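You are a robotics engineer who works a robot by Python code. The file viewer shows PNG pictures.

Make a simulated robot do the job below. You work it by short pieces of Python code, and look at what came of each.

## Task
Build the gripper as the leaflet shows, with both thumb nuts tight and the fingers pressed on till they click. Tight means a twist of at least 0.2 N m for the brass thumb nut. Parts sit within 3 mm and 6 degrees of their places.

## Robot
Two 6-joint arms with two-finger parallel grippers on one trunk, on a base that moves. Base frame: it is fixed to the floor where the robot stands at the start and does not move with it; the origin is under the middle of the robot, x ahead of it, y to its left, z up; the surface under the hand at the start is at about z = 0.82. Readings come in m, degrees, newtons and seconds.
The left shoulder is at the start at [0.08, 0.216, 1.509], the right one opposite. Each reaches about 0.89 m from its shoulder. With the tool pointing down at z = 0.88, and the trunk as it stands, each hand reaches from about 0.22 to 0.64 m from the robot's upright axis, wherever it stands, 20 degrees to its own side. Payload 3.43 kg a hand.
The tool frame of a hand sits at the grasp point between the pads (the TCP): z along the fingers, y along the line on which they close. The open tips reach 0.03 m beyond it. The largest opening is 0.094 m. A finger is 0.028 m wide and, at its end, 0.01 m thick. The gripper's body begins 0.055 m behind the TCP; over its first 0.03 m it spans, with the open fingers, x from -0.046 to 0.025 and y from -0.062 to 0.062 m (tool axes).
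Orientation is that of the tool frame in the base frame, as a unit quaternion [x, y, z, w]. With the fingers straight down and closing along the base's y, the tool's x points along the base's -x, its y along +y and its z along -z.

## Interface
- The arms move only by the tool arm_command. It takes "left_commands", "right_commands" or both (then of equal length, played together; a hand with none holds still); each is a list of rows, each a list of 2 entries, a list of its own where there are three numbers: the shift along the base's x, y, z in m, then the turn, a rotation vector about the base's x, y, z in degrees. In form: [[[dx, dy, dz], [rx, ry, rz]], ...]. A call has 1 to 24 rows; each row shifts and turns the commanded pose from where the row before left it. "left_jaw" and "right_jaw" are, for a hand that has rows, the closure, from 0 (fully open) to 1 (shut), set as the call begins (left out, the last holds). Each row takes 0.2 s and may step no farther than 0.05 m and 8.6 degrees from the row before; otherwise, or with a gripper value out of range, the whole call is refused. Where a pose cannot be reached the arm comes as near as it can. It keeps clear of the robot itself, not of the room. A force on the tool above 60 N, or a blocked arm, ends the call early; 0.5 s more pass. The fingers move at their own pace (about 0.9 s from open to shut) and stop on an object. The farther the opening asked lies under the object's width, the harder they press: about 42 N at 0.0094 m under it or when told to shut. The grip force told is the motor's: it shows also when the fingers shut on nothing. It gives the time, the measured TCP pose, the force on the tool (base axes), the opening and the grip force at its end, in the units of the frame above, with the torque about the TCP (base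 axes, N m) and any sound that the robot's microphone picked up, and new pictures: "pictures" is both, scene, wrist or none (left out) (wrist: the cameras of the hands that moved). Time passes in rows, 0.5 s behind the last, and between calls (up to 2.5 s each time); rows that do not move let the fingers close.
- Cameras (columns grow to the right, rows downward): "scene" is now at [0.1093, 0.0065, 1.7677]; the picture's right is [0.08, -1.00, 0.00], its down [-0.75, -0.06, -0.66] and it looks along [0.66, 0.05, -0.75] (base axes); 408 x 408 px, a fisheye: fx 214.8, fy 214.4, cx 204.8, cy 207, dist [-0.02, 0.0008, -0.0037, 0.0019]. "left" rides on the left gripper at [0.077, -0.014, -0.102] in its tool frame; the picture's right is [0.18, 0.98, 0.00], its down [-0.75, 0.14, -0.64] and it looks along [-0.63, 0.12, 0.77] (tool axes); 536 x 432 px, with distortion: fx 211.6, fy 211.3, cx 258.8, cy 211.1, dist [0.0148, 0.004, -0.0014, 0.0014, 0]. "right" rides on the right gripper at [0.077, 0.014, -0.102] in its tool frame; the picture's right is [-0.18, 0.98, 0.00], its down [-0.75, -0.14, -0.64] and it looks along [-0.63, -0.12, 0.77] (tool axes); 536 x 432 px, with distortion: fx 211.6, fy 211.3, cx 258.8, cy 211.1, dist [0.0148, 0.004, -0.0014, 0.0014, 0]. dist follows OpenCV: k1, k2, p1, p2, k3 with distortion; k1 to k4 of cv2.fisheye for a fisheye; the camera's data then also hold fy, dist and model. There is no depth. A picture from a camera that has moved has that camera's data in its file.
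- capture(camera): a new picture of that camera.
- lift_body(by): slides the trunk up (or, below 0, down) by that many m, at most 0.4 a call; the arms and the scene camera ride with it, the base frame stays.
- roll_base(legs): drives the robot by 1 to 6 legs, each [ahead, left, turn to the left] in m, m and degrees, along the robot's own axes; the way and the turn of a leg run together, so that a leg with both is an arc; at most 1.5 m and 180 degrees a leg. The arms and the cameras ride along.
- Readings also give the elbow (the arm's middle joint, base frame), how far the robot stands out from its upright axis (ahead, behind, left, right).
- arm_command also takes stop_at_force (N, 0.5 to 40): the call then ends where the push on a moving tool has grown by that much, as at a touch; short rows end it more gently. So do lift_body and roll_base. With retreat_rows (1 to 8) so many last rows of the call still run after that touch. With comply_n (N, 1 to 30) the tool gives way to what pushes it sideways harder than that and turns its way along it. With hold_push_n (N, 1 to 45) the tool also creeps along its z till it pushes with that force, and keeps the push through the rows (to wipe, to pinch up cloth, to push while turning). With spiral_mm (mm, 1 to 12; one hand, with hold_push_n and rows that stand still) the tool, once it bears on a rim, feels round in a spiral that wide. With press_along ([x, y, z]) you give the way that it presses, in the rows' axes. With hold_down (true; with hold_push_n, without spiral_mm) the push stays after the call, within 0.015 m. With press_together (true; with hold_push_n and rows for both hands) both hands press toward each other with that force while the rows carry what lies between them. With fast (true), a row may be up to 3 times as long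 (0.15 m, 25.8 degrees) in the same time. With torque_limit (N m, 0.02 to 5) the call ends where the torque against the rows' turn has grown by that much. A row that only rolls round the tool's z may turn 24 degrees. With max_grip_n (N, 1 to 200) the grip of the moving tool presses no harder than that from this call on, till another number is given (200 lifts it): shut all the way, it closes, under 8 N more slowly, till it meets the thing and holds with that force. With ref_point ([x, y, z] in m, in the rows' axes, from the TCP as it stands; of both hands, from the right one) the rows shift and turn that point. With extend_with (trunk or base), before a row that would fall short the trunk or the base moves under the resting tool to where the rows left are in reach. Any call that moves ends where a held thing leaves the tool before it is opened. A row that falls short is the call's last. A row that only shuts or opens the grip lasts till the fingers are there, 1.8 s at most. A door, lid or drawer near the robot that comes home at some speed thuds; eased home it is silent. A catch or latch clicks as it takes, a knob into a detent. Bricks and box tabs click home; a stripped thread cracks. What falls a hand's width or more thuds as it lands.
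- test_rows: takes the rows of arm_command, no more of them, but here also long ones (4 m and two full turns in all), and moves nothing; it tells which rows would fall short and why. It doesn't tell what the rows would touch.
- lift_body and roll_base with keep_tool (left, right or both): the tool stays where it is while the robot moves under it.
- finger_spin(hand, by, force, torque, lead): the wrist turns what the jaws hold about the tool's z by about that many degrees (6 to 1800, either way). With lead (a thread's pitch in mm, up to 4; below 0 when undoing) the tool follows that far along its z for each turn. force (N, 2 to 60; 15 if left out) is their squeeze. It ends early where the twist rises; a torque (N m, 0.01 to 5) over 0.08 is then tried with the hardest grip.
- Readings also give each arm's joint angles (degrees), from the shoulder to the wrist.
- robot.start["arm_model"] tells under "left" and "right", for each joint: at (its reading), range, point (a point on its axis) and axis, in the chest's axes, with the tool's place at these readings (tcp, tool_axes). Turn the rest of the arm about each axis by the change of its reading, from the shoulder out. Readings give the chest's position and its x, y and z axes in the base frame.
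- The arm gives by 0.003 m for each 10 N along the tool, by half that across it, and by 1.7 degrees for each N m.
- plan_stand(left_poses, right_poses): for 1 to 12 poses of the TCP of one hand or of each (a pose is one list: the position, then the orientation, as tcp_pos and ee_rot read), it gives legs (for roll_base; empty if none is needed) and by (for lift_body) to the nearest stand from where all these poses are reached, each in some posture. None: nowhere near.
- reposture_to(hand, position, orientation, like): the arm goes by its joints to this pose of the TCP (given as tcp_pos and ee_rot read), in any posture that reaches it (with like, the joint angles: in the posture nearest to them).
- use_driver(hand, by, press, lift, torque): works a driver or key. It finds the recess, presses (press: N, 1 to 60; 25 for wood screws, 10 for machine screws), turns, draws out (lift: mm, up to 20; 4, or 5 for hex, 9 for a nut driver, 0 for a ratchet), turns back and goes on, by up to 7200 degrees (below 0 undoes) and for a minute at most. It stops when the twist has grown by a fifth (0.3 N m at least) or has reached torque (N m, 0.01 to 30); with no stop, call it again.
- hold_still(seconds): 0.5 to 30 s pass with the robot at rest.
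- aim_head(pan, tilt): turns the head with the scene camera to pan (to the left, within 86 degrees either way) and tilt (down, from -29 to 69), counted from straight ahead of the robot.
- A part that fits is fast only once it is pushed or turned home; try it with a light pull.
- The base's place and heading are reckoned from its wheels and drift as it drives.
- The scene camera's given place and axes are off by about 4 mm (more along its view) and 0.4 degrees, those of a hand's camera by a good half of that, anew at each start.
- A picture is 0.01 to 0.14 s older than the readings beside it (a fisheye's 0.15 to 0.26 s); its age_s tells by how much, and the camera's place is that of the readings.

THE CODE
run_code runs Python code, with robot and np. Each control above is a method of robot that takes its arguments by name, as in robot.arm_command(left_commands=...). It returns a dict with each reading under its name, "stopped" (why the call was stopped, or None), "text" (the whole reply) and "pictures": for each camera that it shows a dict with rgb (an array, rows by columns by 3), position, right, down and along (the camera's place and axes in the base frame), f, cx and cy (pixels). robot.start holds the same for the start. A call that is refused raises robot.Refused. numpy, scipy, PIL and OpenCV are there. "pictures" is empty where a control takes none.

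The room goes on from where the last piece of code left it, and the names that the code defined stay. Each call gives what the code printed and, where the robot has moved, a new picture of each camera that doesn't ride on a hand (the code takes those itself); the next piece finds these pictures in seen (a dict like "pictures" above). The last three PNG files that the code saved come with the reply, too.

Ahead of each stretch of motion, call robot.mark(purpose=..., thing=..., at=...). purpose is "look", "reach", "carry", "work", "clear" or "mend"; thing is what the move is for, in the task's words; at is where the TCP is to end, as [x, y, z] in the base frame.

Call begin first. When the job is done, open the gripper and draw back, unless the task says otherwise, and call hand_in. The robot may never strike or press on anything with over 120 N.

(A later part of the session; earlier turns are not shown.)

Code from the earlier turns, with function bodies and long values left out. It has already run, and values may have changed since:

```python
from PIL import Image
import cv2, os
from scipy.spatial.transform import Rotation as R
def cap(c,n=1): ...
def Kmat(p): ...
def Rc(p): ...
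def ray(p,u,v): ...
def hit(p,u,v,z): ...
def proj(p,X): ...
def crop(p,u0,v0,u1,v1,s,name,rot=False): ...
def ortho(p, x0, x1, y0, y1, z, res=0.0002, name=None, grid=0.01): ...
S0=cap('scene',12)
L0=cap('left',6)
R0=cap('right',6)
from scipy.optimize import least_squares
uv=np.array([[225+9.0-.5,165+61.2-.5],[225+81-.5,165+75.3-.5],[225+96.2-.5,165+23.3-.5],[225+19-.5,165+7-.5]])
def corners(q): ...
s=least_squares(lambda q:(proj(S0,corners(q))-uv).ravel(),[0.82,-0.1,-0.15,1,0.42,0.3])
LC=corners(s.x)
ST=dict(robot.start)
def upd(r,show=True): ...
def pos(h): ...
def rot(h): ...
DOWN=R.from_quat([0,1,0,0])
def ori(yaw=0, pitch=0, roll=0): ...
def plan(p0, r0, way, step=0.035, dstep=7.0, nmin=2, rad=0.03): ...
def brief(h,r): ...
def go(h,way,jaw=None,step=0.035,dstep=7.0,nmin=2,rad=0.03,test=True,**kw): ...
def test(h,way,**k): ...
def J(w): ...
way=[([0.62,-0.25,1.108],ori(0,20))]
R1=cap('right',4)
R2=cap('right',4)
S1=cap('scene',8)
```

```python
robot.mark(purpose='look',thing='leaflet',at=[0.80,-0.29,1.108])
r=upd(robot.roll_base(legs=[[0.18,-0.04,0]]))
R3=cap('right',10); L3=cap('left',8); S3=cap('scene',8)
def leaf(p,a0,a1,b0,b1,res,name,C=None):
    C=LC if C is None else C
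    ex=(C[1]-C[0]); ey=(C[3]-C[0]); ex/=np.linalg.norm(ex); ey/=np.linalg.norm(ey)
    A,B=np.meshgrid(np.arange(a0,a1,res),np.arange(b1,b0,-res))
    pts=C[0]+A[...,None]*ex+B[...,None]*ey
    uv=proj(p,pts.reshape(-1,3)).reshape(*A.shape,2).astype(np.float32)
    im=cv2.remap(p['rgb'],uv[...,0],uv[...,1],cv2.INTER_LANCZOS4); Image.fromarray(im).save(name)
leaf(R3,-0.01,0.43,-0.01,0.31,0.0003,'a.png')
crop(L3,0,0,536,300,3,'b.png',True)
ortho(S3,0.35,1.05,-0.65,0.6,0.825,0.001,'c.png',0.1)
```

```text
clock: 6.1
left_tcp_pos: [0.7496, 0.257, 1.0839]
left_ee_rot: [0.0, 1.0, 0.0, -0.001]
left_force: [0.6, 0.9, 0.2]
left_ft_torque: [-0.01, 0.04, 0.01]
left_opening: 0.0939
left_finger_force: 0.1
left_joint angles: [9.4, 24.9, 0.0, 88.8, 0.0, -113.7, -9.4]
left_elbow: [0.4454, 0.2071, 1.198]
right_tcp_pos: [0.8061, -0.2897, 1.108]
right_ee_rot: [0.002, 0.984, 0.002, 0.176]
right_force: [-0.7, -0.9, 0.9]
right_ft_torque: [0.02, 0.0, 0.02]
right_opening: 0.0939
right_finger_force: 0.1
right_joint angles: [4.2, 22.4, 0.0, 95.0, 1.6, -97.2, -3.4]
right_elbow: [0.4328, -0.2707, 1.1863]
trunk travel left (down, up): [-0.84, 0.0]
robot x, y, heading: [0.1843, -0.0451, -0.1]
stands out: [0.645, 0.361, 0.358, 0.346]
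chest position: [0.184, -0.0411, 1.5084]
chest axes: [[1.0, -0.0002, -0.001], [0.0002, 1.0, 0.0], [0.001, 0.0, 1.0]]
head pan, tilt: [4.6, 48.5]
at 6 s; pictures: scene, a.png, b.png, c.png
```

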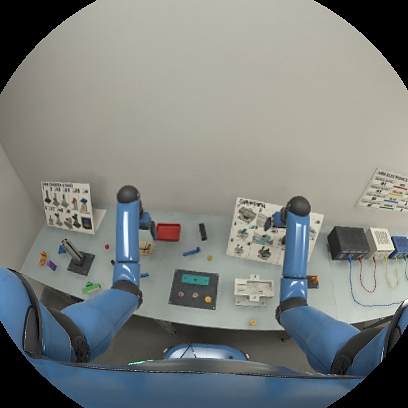

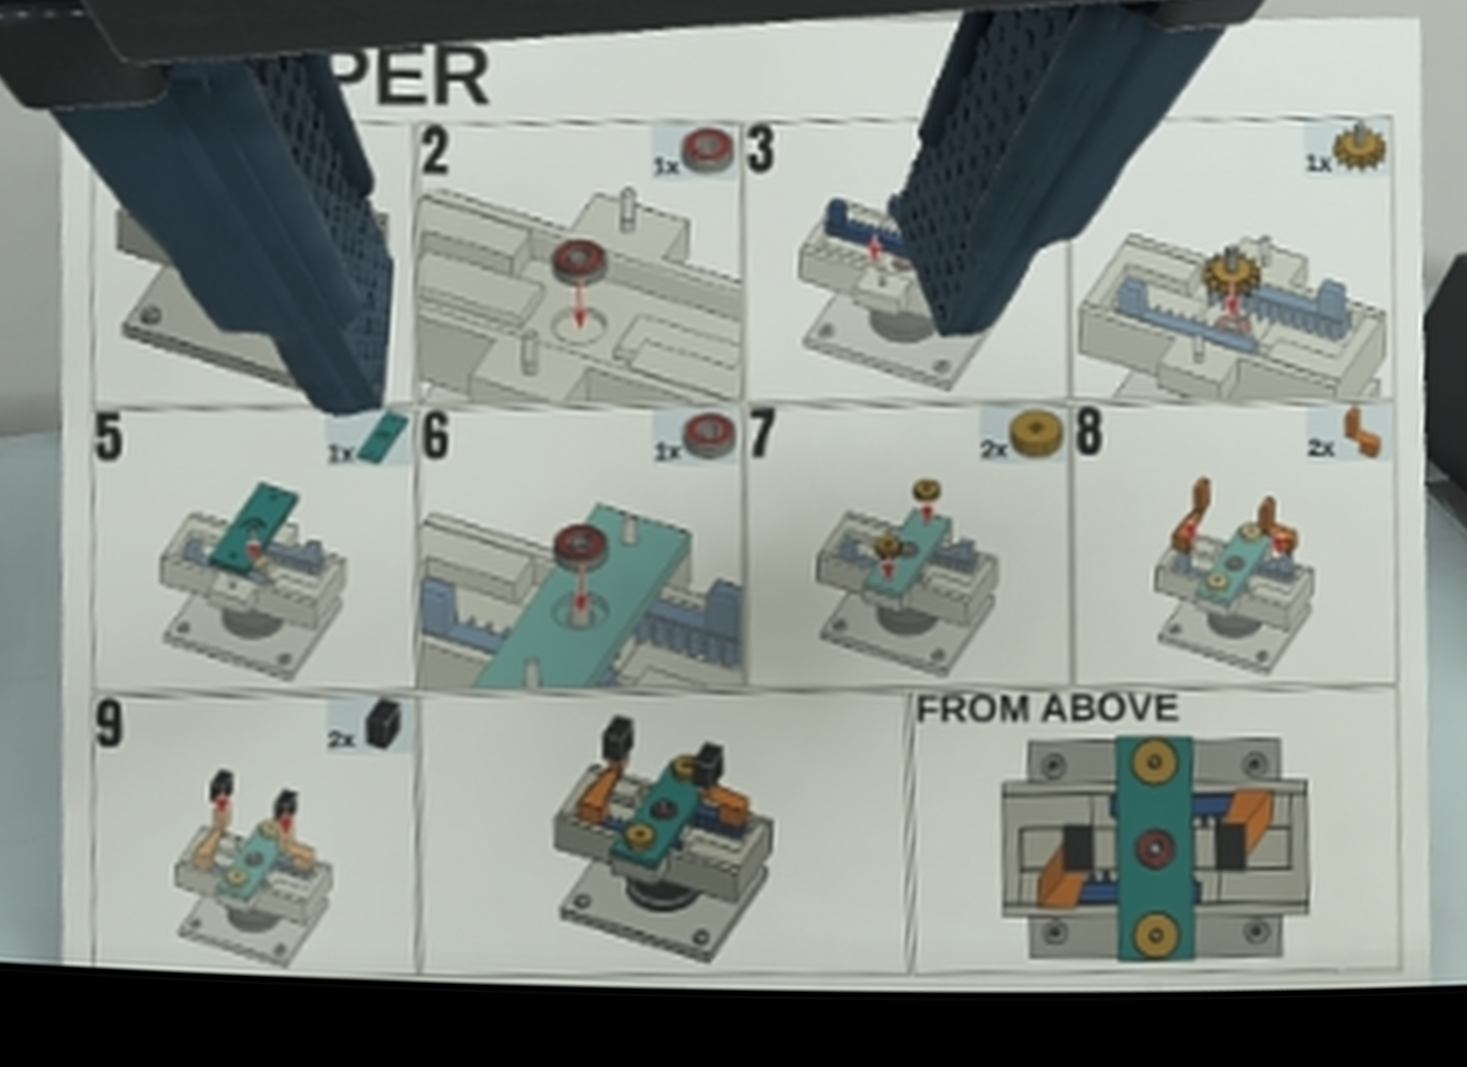

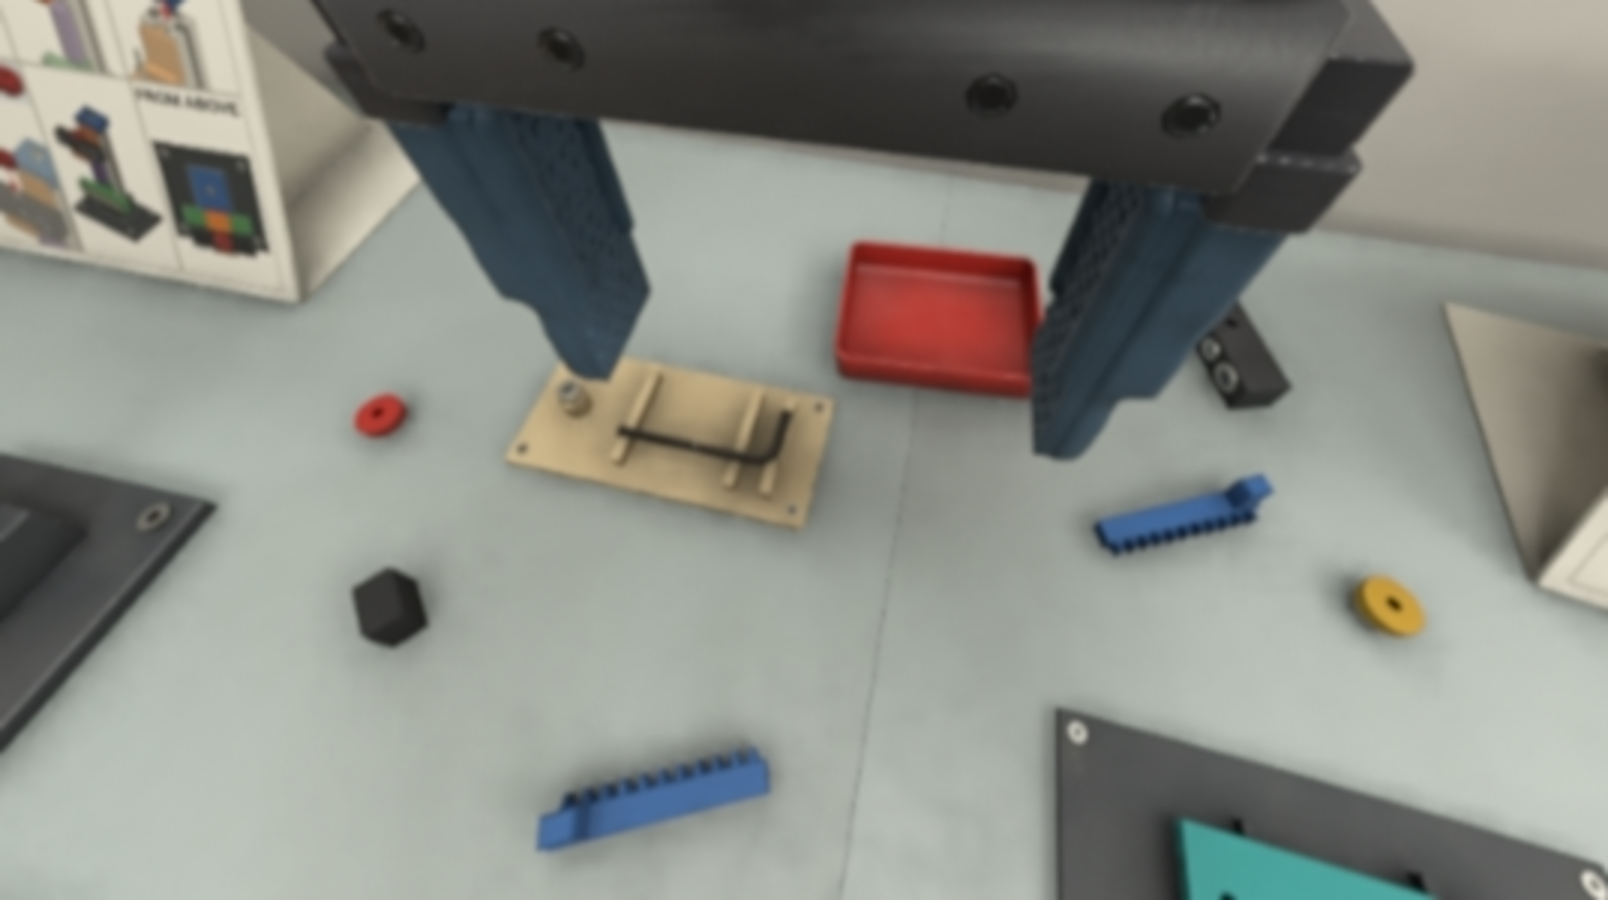

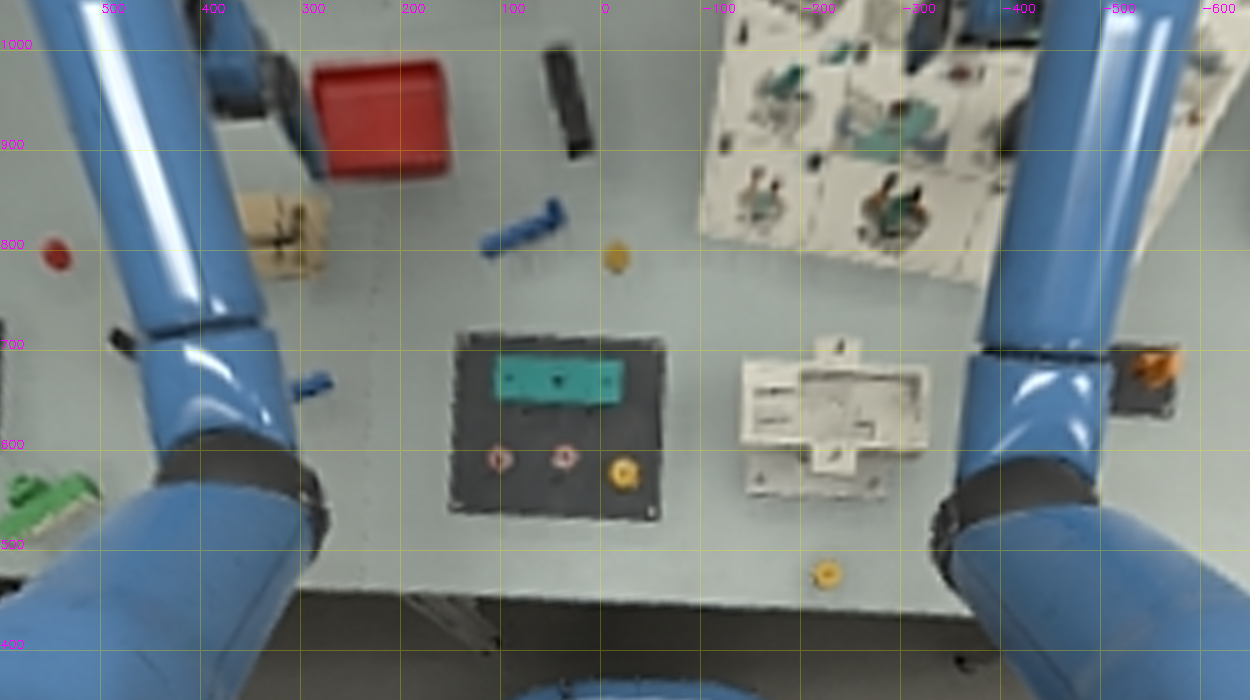

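```python
leaf(R3,0.28,0.395,0.015,0.095,0.00008,'a.png')
leaf(R3,0.305,0.415,0.185,0.28,0.00009,'b.png')
leaf(R3,0.14,0.24,0.015,0.10,0.00009,'c.png')
```

```text
at 6 s; pictures: a.png, b.png, c.png
```

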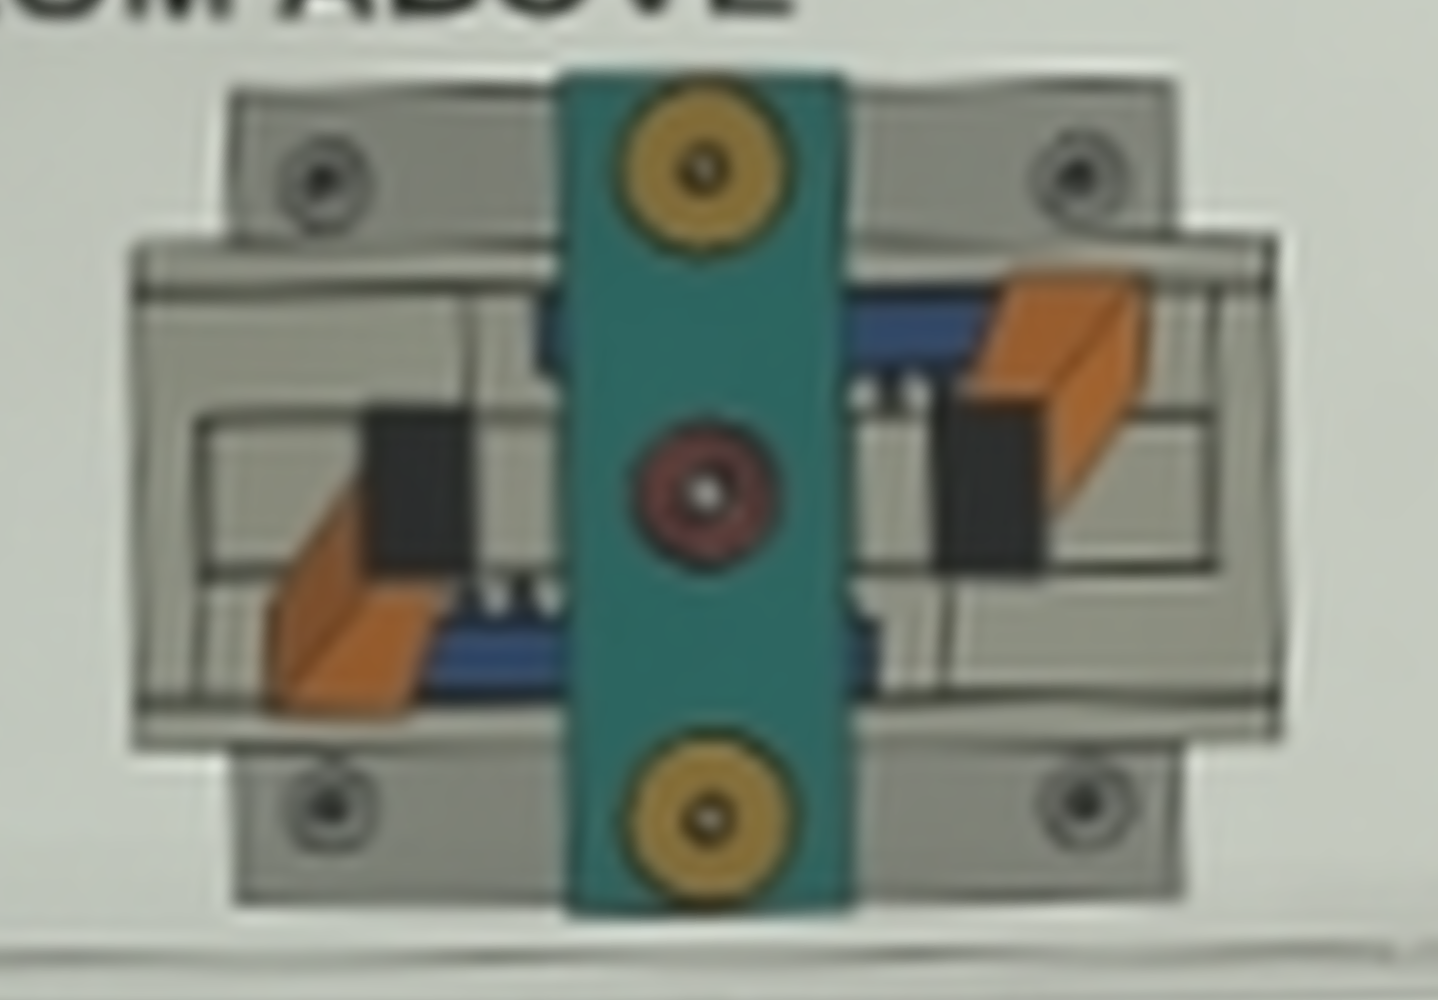

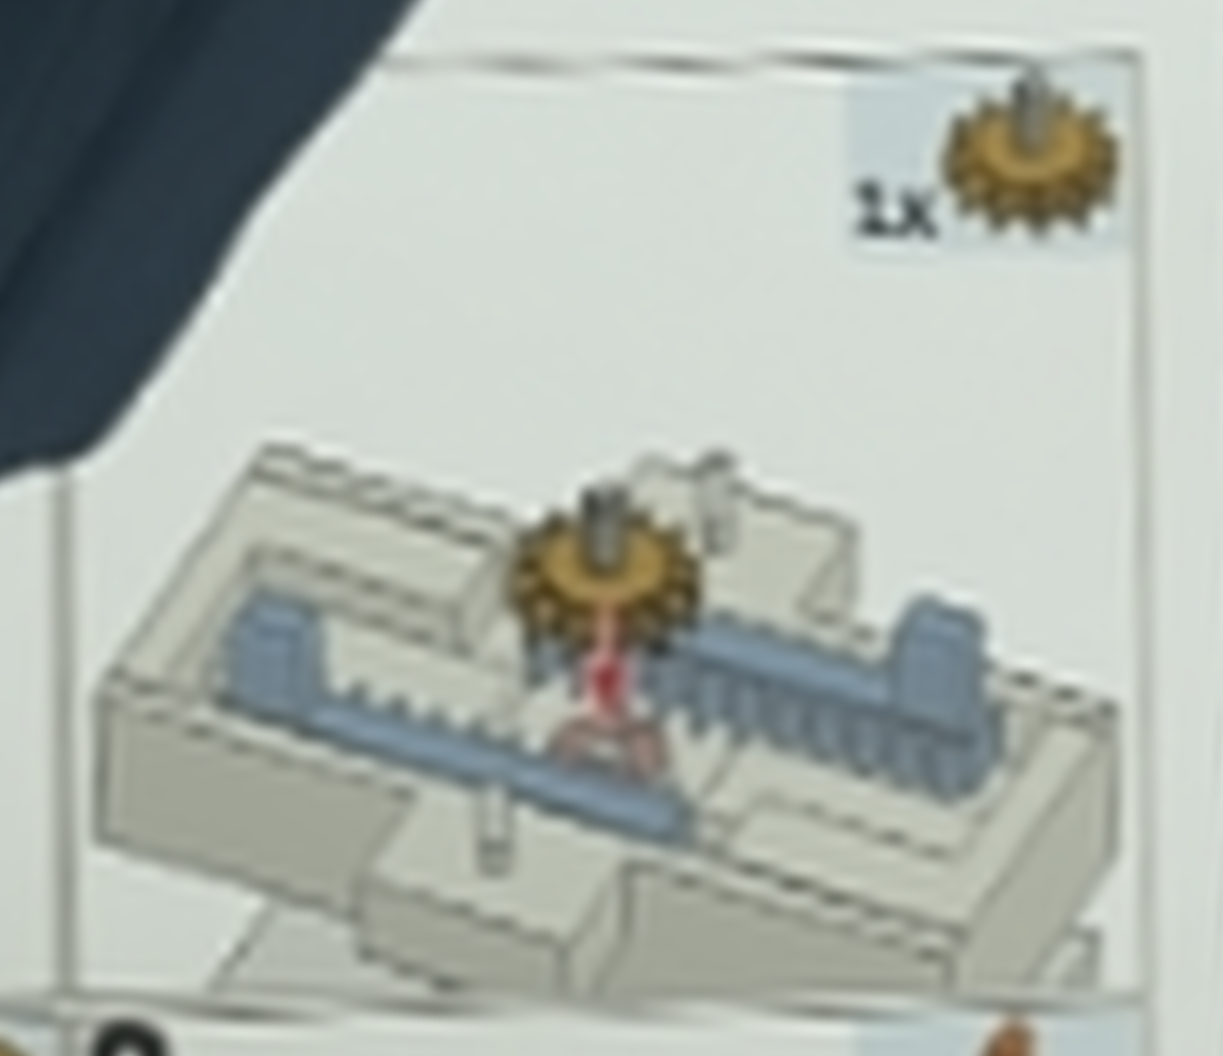

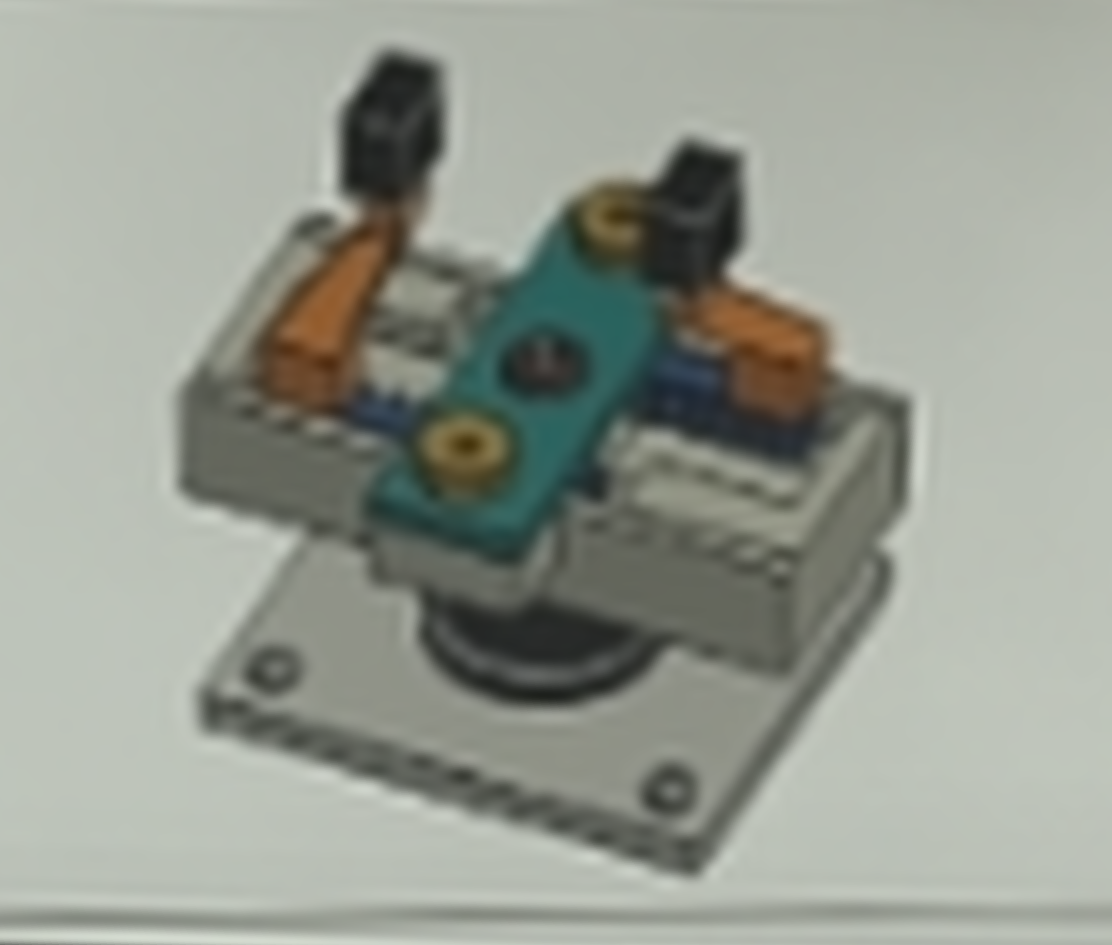

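```python
def zoom(p,u0,v0,u1,v1,s,name,pts=None,lines=None,gamma=1.0,tick=10):
    # shown turned by 180 degrees; ticks give the true pixel coordinates
    W,H=(u1-u0)*s,(v1-v0)*s
    U,V=np.meshgrid(u1-np.arange(W)/s,v1-np.arange(H)/s)
    im=cv2.remap(p['rgb'],U.astype(np.float32),V.astype(np.float32),cv2.INTER_CUBIC)
    if gamma!=1: im=(255*(im/255.)**gamma).astype(np.uint8)
    im=np.ascontiguousarray(im)
    for u in range(int(np.ceil(u0/tick))*tick,u1+1,tick):
        c=int((u1-u)*s); cv2.line(im,(c,0),(c,8),(255,0,255),1); cv2.putText(im,str(u),(c-12,20),0,0.4,(255,0,255),1)
    for v in range(int(np.ceil(v0/tick))*tick,v1+1,tick):
        c=int((v1-v)*s); cv2.line(im,(0,c),(8,c),(255,0,255),1); cv2.putText(im,str(v),(10,c+4),0,0.4,(255,0,255),1)
    f=lambda X:((np.array([u1,v1])-proj(p,X))*s*16).astype(np.int32)
    if pts is not None:
        for q in f(pts): cv2.circle(im,tuple(int(a) for a in q),40,(255,0,0),-1,cv2.LINE_AA,4)
    for l in (lines or []): cv2.polylines(im,[f(l)],False,(0,255,0),1,cv2.LINE_AA,4)
    if name: Image.fromarray(im).save(name)
    return im
zoom(R1,170,70,330,205,8,'a.png')
zoom(R2,170,0,370,105,7,'b.png')
zoom(R2,30,55,175,140,9,'c.png')
```

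```text
at 6 s; pictures: a.png, b.png, c.png
```

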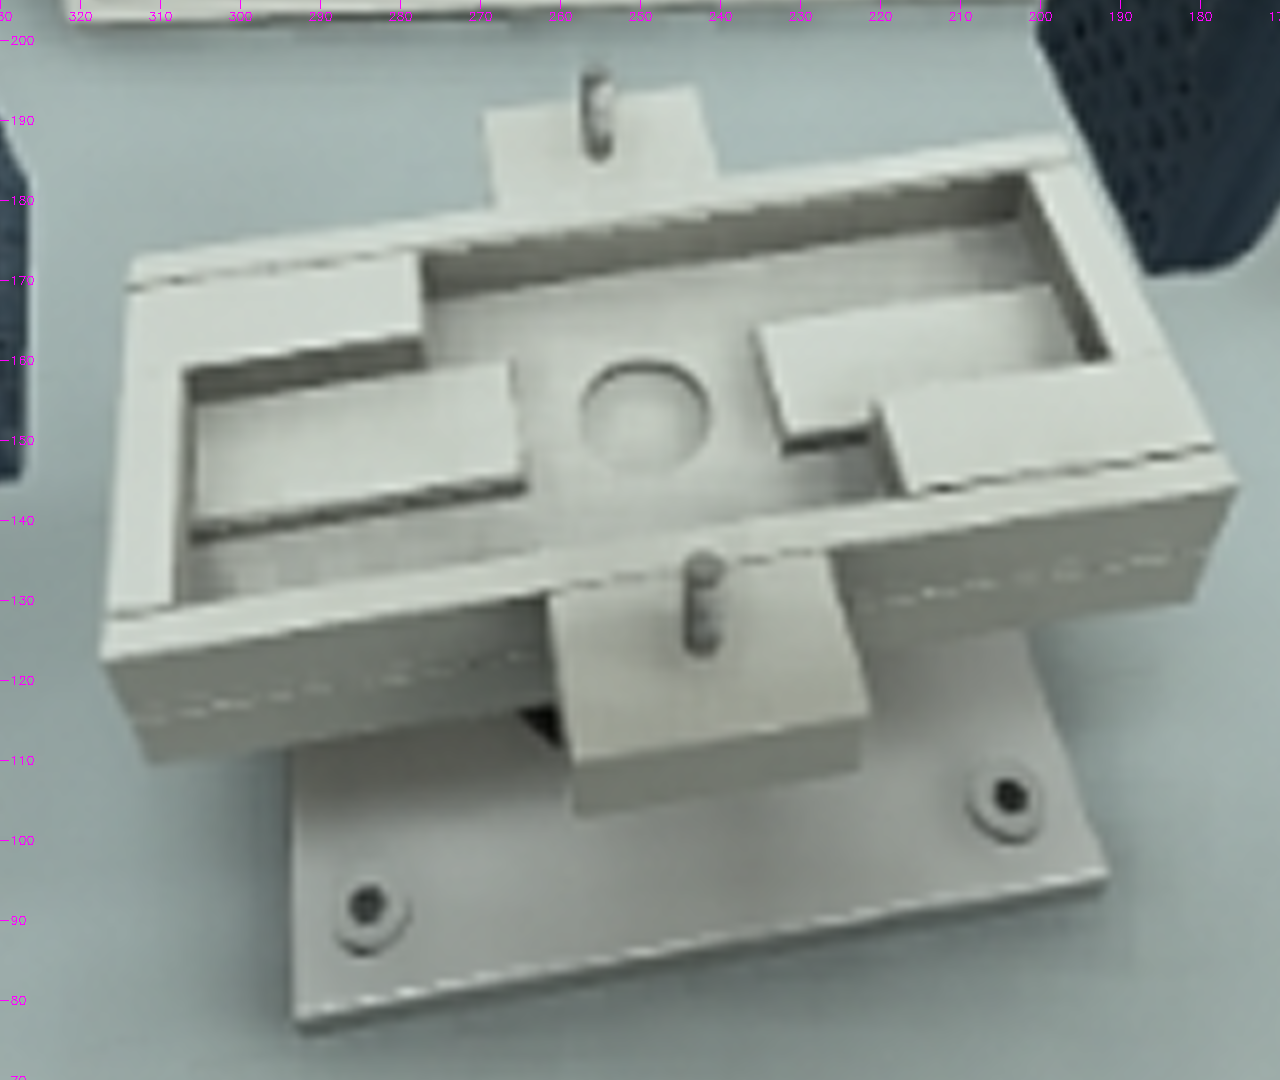

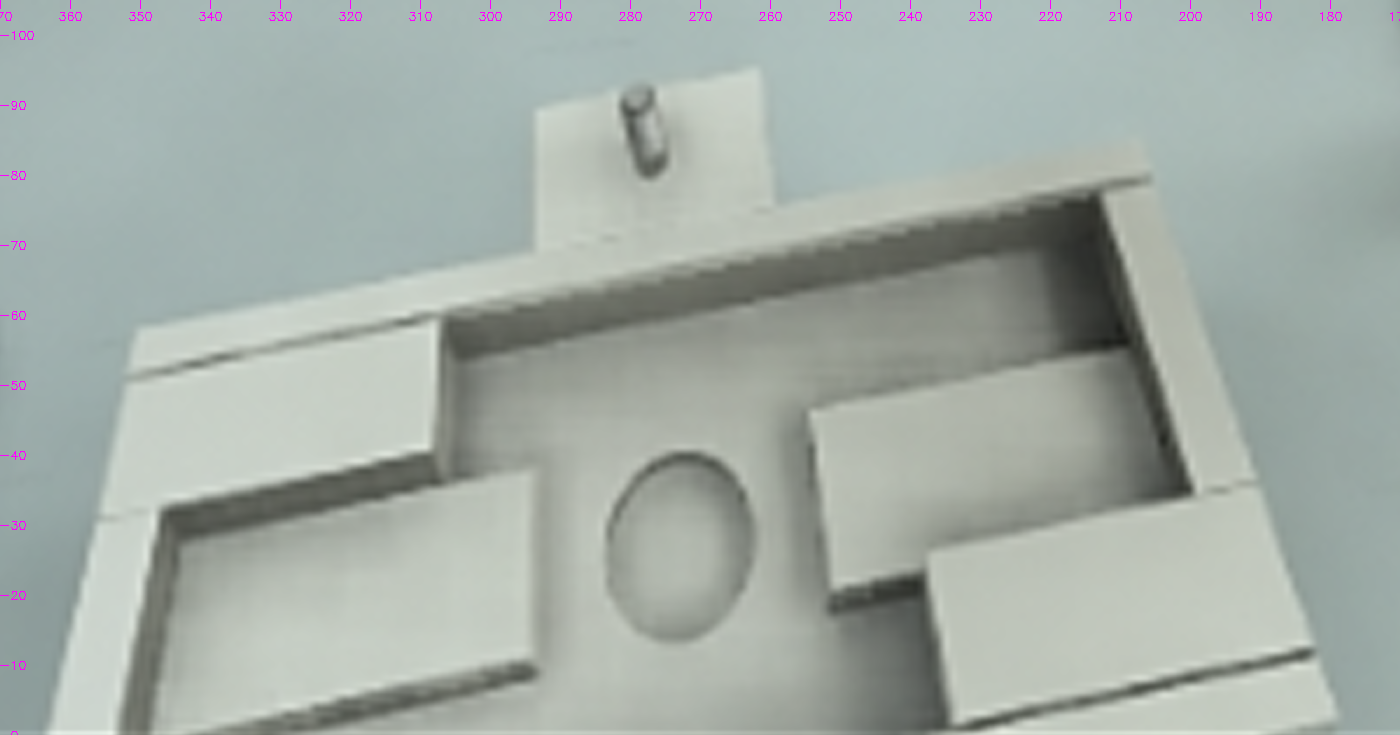

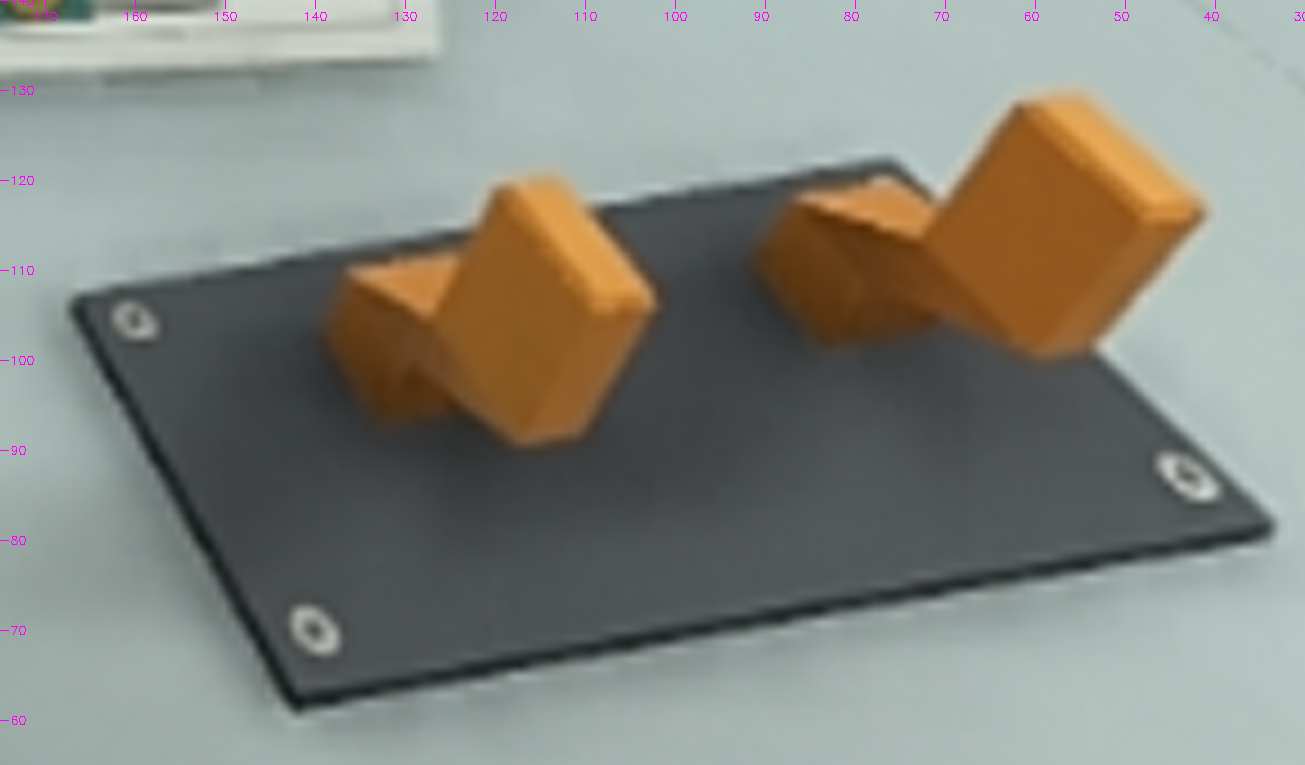

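```python
HN=['x','y','z','yaw','A','B','Ai','Bi','D','Ra','Rb','Rh','Kb','Eb','Ea','Sa','Sh']
H0=[610,-215,900,-2,37,85,30,75,16,11.5,21,5,35,20,62,48,18]
def W(pose,loc):
    x,y,z,yaw=pose[:4]; return (np.atleast_2d(np.array(loc,float))@R.from_euler('z',yaw,degrees=True).as_matrix().T+[x,y,z])/1000
o1={'A,B,0':(131,258),'-A,B,0':(102,660),'-A,-B,0':(1238,483),'Ai,-Bi,0':(1027,170),'Ai,Kb,0':(419,253),'Ra,Kb,0':(422,335),'Ra,Bi,0':(184,371),'Ai,Kb,-D':(428,299),'Ra,Rb,Rh-D':(510,360),'-Ra,Rb,Rh-D':(525,476),'-Ra,Rb,-D':(527,491),'Ra,-Rb,Rh-D':(757,326),'-Ra,-Rb,Rh-D':(785,436),'-Ra,-Rb,-D':(783,453),'-Ra,-Kb,0':(878,400),'-Ai,-Kb,0':(909,494),'-Ra,-Bi,0':(1111,360),'-Ai,Bi,0':(173,605),'-Ea,Eb,0':(573,764),'-Ea,-Eb,0':(870,712),'-A,Eb,0':(548,592),'Ea,Eb,0':(483,110),'Ea,-Eb,0':(694,88),'-Sa,0,Sh':(704,568),'-Sa,0,0':(701,640),'Sa,0,Sh':(596,76),'Sa,0,0':(599,148),'0,0,-D':(645,415)}
o2={'A,B,0':(137,328),'A,-B,0':(1140,141),'Ai,-Bi,0':(1101,191),'Ai,Kb,0':(441,317),'Ra,Kb,0':(435,450),'Ra,Bi,0':(161,509),'Ai,Kb,-D':(457,361),'Ra,Rb,Rh-D':(535,468),'-Ra,Rb,Rh-D':(533,658),'-Ra,Rb,-D':(537,676),'Ra,-Rb,Rh-D':(810,410),'-Ra,-Rb,Rh-D':(834,593),'-Ra,-Rb,-D':(829,614),'-Ra,-Kb,0':(928,552),'-Ai,-Kb,0':(953,726),'-Ra,-Bi,0':(1194,494),'Ea,Eb,0':(537,109),'Ea,-Eb,0':(759,67),'Sa,0,Sh':(637,98),'Sa,0,0':(651,162),'0,0,-D':(680,542)}
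o0={'-A,B,0':(259,266),'-Ea,Eb,0':(585,318),'-Ea,-Eb,0':(782,291),'-A,Eb,0':(558,234),'-Sa,0,0':(668,256),'-Sa,0,Sh':(680,191),'0,0,-D':(606,160),'-Ra,Rb,-D':(529,200),'-Ra,-Rb,-D':(702,181)}
obs=[(R1,k,(330-a/8,205-b/8)) for k,(a,b) in o1.items()]+[(R2,k,(370-a/7,105-b/7)) for k,(a,b) in o2.items()]+[(R0,k,(329.5-a/6,269.5-b/6)) for k,(a,b) in o0.items()]
def res(q):
    d=dict(zip(HN,q)); return np.concatenate([proj(p,W(q,eval(k,{},d)))[0]-uv for p,k,uv in obs])
s=least_squares(res,H0); print(dict(zip(HN,s.x.round(2))),np.sqrt(np.mean(s.fun**2)))
print(s.fun.reshape(-1,2).round(1).tolist())
def tri(obs):
    A=np.zeros((3,3)); b=np.zeros(3)
    for p,u,v in obs:
        d=ray(p,u,v); M=np.eye(3)-np.outer(d,d); A+=M; b+=M@p['position']
    X=np.linalg.solve(A,b); return X.round(4),[np.round(proj(p,X)[0]-[u,v],1).tolist() for p,u,v in obs]
T2B=lambda h,X: pos(h)+rot(h).apply(np.array(X,float))
print(rot('right').inv().apply(R3['position']-pos('right')),rot('right').inv().apply(Rc(R3)))
ls=[T2B('right',[[0.014,s_*0.047,-0.02],[0.014,s_*0.047,0.03],[-0.014,s_*0.047,0.03],[-0.014,s_*0.047,-0.02]]) for s_ in(1,-1)]
zoom(R3,100,120,440,280,4,'a.png',lines=ls,gamma=0.6)
zoom(R1,360,20,535,160,8,'b.png',gamma=0.8)
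zoom(R2,370,75,485,135,12,'c.png',gamma=0.8)
```

```text
{'x': np.float64(616.98), 'y': np.float64(-219.82), 'z': np.float64(908.34), 'yaw': np.float64(-2.57), 'A': np.float64(36.68), 'B': np.float64(85.38), 'Ai': np.float64(29.96), 'Bi': np.float64(75.63), 'D': np.float64(14.25), 'Ra': np.float64(11.48), 'Rb': np.float64(21.55), 'Rh': np.float64(4.47), 'Kb': np.float64(35.58), 'Eb': np.float64(20.8), 'Ea': np.float64(61.28), 'Sa': np.float64(47.65), 'Sh': np.float64(19.8)} 0.47777973973674986
[[-0.5, -0.1], [-0.3, 0.4], [-0.7, -0.9], [-0.4, -0.4], [-0.1, 0.2], [-0.7, -0.2], [-0.2, 0.2], [0.2, -0.4], [-0.4, -0.1], [-0.5, -0.2], [-0.4, -0.2], [-0.2, -0.2], [-0.6, -0.6], [-0.7, -0.4], [-0.0, 0.7], [-0.3, -0.2], [-0.8, -0.2], [-0.3, 0.3], [-0.2, 0.7], [-0.4, -0.0], [-0.4, 0.2], [-0.3, -0.6], [-0.7, -0.1], [-0.5, 0.1], [-0.5, -0.0], [-0.8, -0.2], [-0.6, -0.7], [-0.4, -0.0], [0.6, -0.1], [-0.0, -0.1], [0.4, -0.2], [0.5, 0.4], [0.9, -0.2], [0.6, 0.3], [0.6, 0.4], [0.6, 0.8], [0.8, -0.1], [0.7, 0.6], [1.0, 0.2], [1.1, -0.4], [0.2, 0.7], [1.2, 0.8], [0.5, 0.1], [0.5, 0.2], [0.8, 0.2], [0.3, -0.1], [0.1, 0.1], [0.3, -0.2], [0.6, 0.3], [-0.3, 0.3], [-0.1, -0.1], [-0.2, -1.0], [-0.4, -0.0], [0.1, -0.7], [-0.3, -0.1], [-0.3, -0.3], [-0.2, -0.5], [-0.8, -0.7]]
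[ 0.07977596  0.01355836 -0.10158847] [[-1.82807085e-01  9.83164162e-01  1.39202594e-04]
 [-7.55652516e-01 -1.40524302e-01 -6.39691063e-01]
 [-6.28848817e-01 -1.17067763e-01  7.68588065e-01]]
at 6 s; pictures: a.png, b.png, c.png
```

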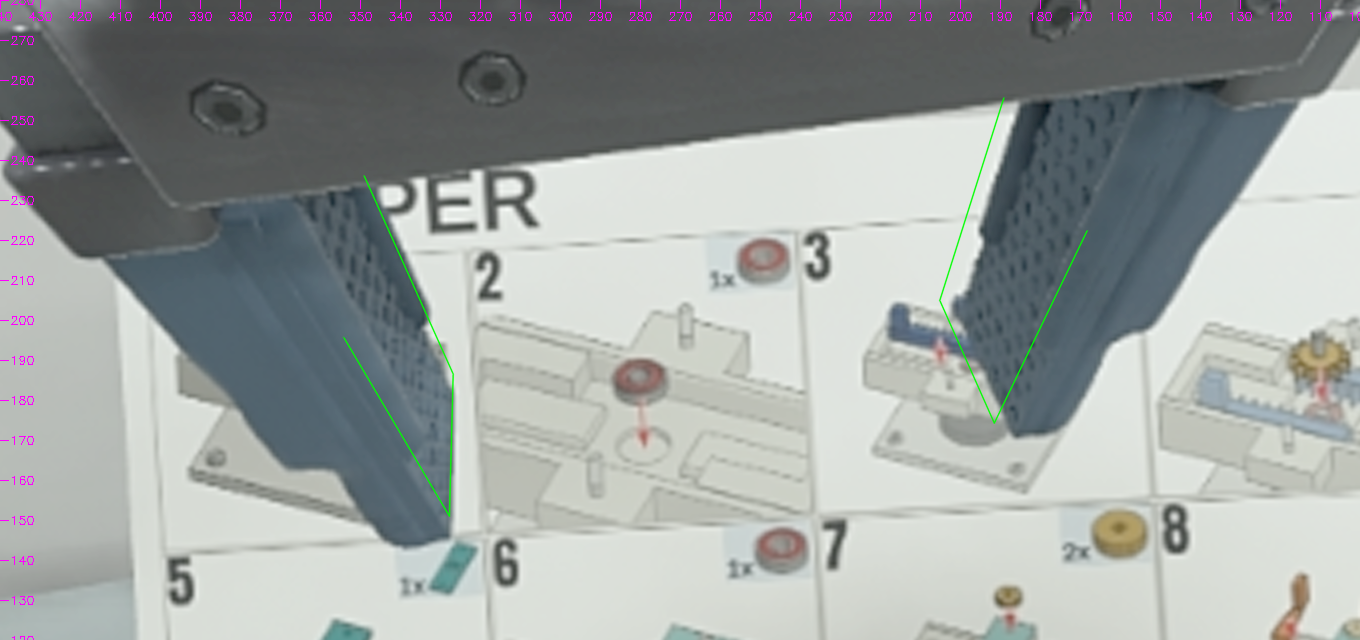

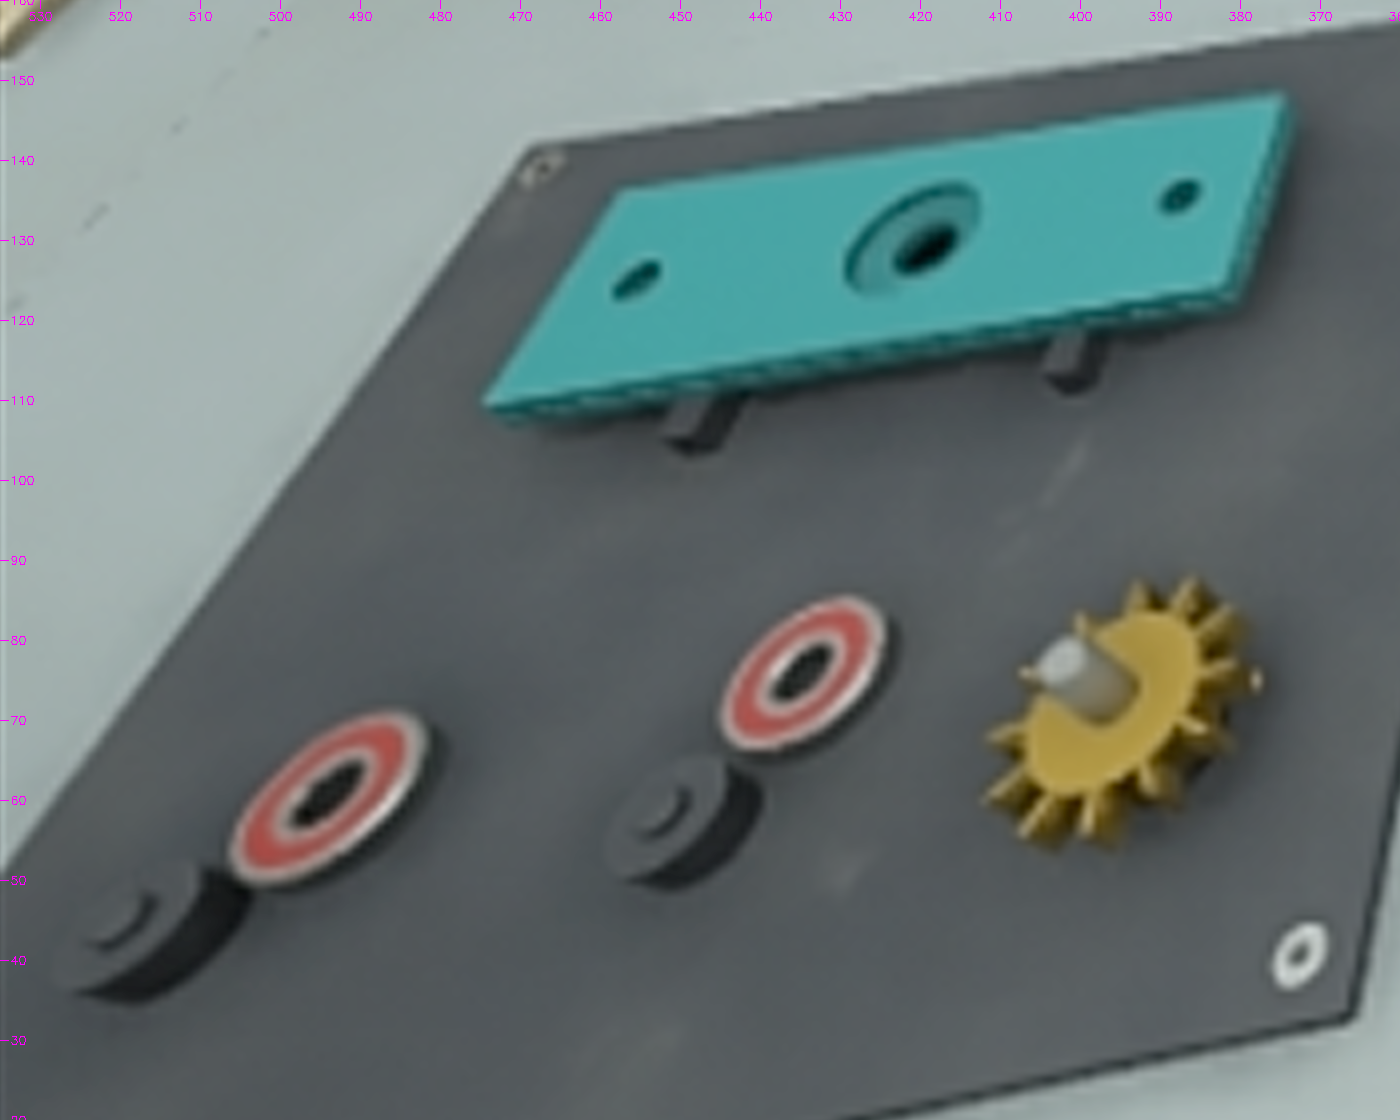

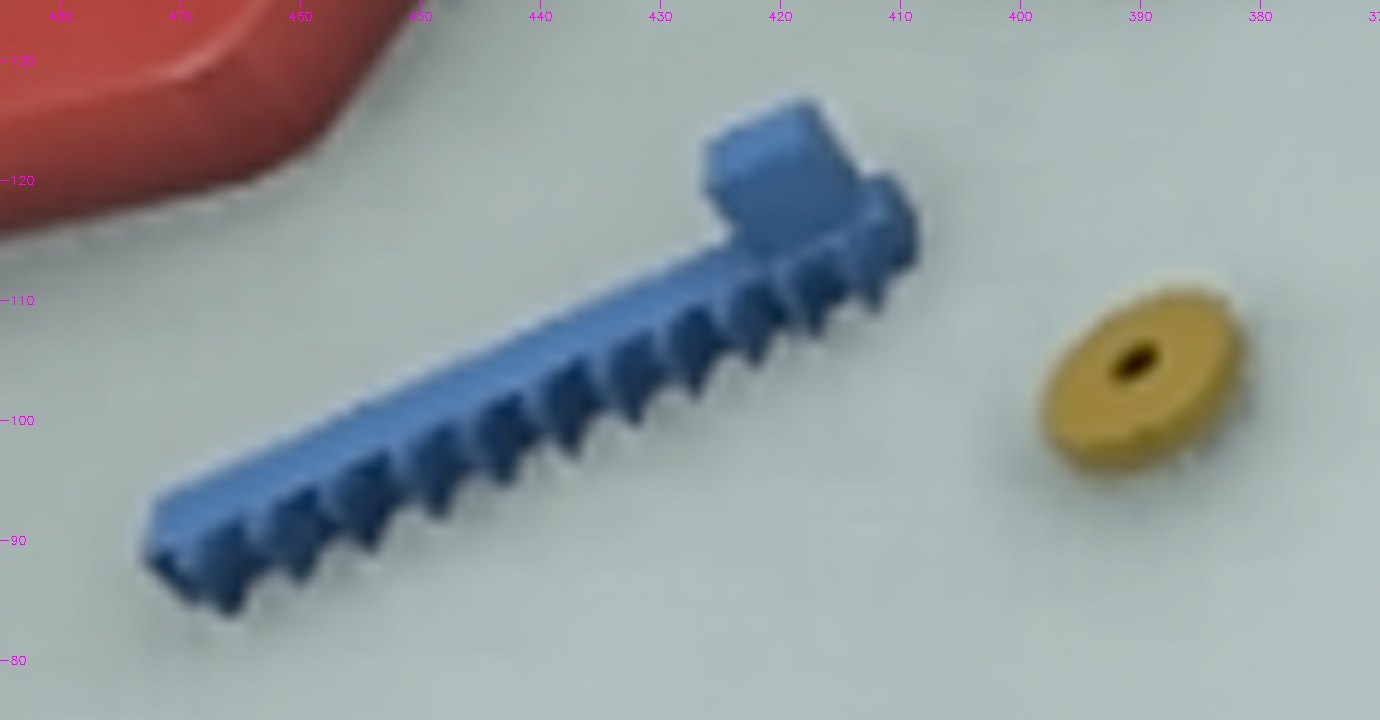

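```python
for i in range(2):
  for h in ['right','left']:
    r=robot.capture(camera=h); p=r['pictures'][h]; print(r['text'][:600],[k for k in r.keys()]); print(p['position'],rot(h).inv().apply(p['position']-pos(h)))
print(ori(0,9.76).inv().apply(R1['position']-[0.5454,-0.1991,1.0539]),ori(-0.28,20.28,0.28).inv().apply(R2['position']-[0.6204,-0.2495,1.1075]))
z1=lambda X,Y:(R1,535-X/8,160-Y/8)
l0=lambda X,Y:(L0,329.5-X/4,259.5-Y/4)
print('b1',tri([z1(329,797),l0(819,659),(R0,889/2-.5,341/2-.5)]))
print('b2',tri([z1(803,673),l0(1011,692),(R0,790.5/2-.5,359/2-.5)]))
print('post1',tri([z1(118,915),l0(790,688)]))
print('post2',tri([z1(658,807),l0(1003,742)]))
print('screw',tri([z1(1299,955),(S0,135+537/6-.5,185+522/6-.5)]))
print('screwFL',tri([l0(708,776),(R0,988/2-.5,265/2-.5)]))
print('covholeL',tri([z1(636,281),l0(818,456)]))
print('covholeR',tri([z1(1179,195),l0(1080,510)]))
for a,b in [((482,403),(787,496)),((617,190),(776,405)),((1282,91),(1100,467)),((1229,284),(1143,574))]: print('cov',tri([z1(*a),l0(*b)]))
print('shaft',tri([z1(1061,657),l0(1318,796)]))
print('nut',tri([(R2,485-1135/12,135-361/12),l0(981,264)]))
print('rackpost',tri([(R2,485-763/12,135-132/12),(L3,535.5-1252/3,299.5-488/3)]))
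```

```text
taken ['stopped', 'text', 'taken', 'pictures']
[ 0.6961 -0.2761  1.1757] [ 0.07977596  0.01355836 -0.10158847]
taken ['stopped', 'text', 'taken', 'pictures']
[0.6742 0.2412 1.1864] [ 0.07560485 -0.0158     -0.102349  ]
taken ['stopped', 'text', 'taken', 'pictures']
[ 0.6961 -0.2761  1.1757] [ 0.07977596  0.01355836 -0.10158847]
taken ['stopped', 'text', 'taken', 'pictures']
[0.6742 0.2412 1.1864] [ 0.07560485 -0.0158     -0.102349  ]
[ 0.07640967  0.015      -0.10202981] [ 0.07697895  0.01307284 -0.10194215]
b1 (array([0.5944, 0.0985, 0.8301]), [[-0.5, 1.2], [0.3, -1.7], [-0.3, 0.8]])
b2 (array([0.5967, 0.0338, 0.8305]), [[-0.2, 1.1], [0.3, -1.8], [-0.3, 0.9]])
post1 (array([0.582 , 0.1132, 0.8359]), [[-0.7, 1.3], [0.0, -0.9]])
post2 (array([0.5798, 0.0442, 0.8346]), [[-0.5, 1.3], [-0.1, -1.1]])
screw (array([ 0.5422, -0.0506,  0.8185]), [[-0.3, -1.3], [-0.1, -0.3]])
screwFL (array([0.5509, 0.1419, 0.8257]), [[0.2, -1.2], [-0.7, 1.3]])
covholeL (array([0.6714, 0.0876, 0.8411]), [[-0.3, 1.3], [0.2, -1.1]])
covholeR (array([ 0.6679, -0.0085,  0.8415]), [[-0.2, 1.2], [0.2, -1.1]])
cov (array([0.652 , 0.103 , 0.8402]), [[-0.4, 1.2], [0.1, -1.0]])
cov (array([0.6923, 0.1007, 0.8417]), [[-0.2, 0.9], [0.2, -0.8]])
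cov (array([ 0.6883, -0.0231,  0.842 ]), [[-0.1, 1.2], [0.2, -1.1]])
cov (array([ 0.647 , -0.0224,  0.8404]), [[-0.2, 1.2], [0.1, -1.1]])
shaft (array([ 0.5774, -0.0245,  0.8614]), [[-0.4, 1.8], [-0.2, -1.7]])
nut (array([ 0.7976, -0.0193,  0.8314]), [[-0.0, 1.4], [0.1, -1.2]])
rackpost (array([0.84 , 0.044, 0.848]), [[-0.2, 0.6], [0.3, -0.6]])
at 6 s; pictures: none, as the robot has not moved
```

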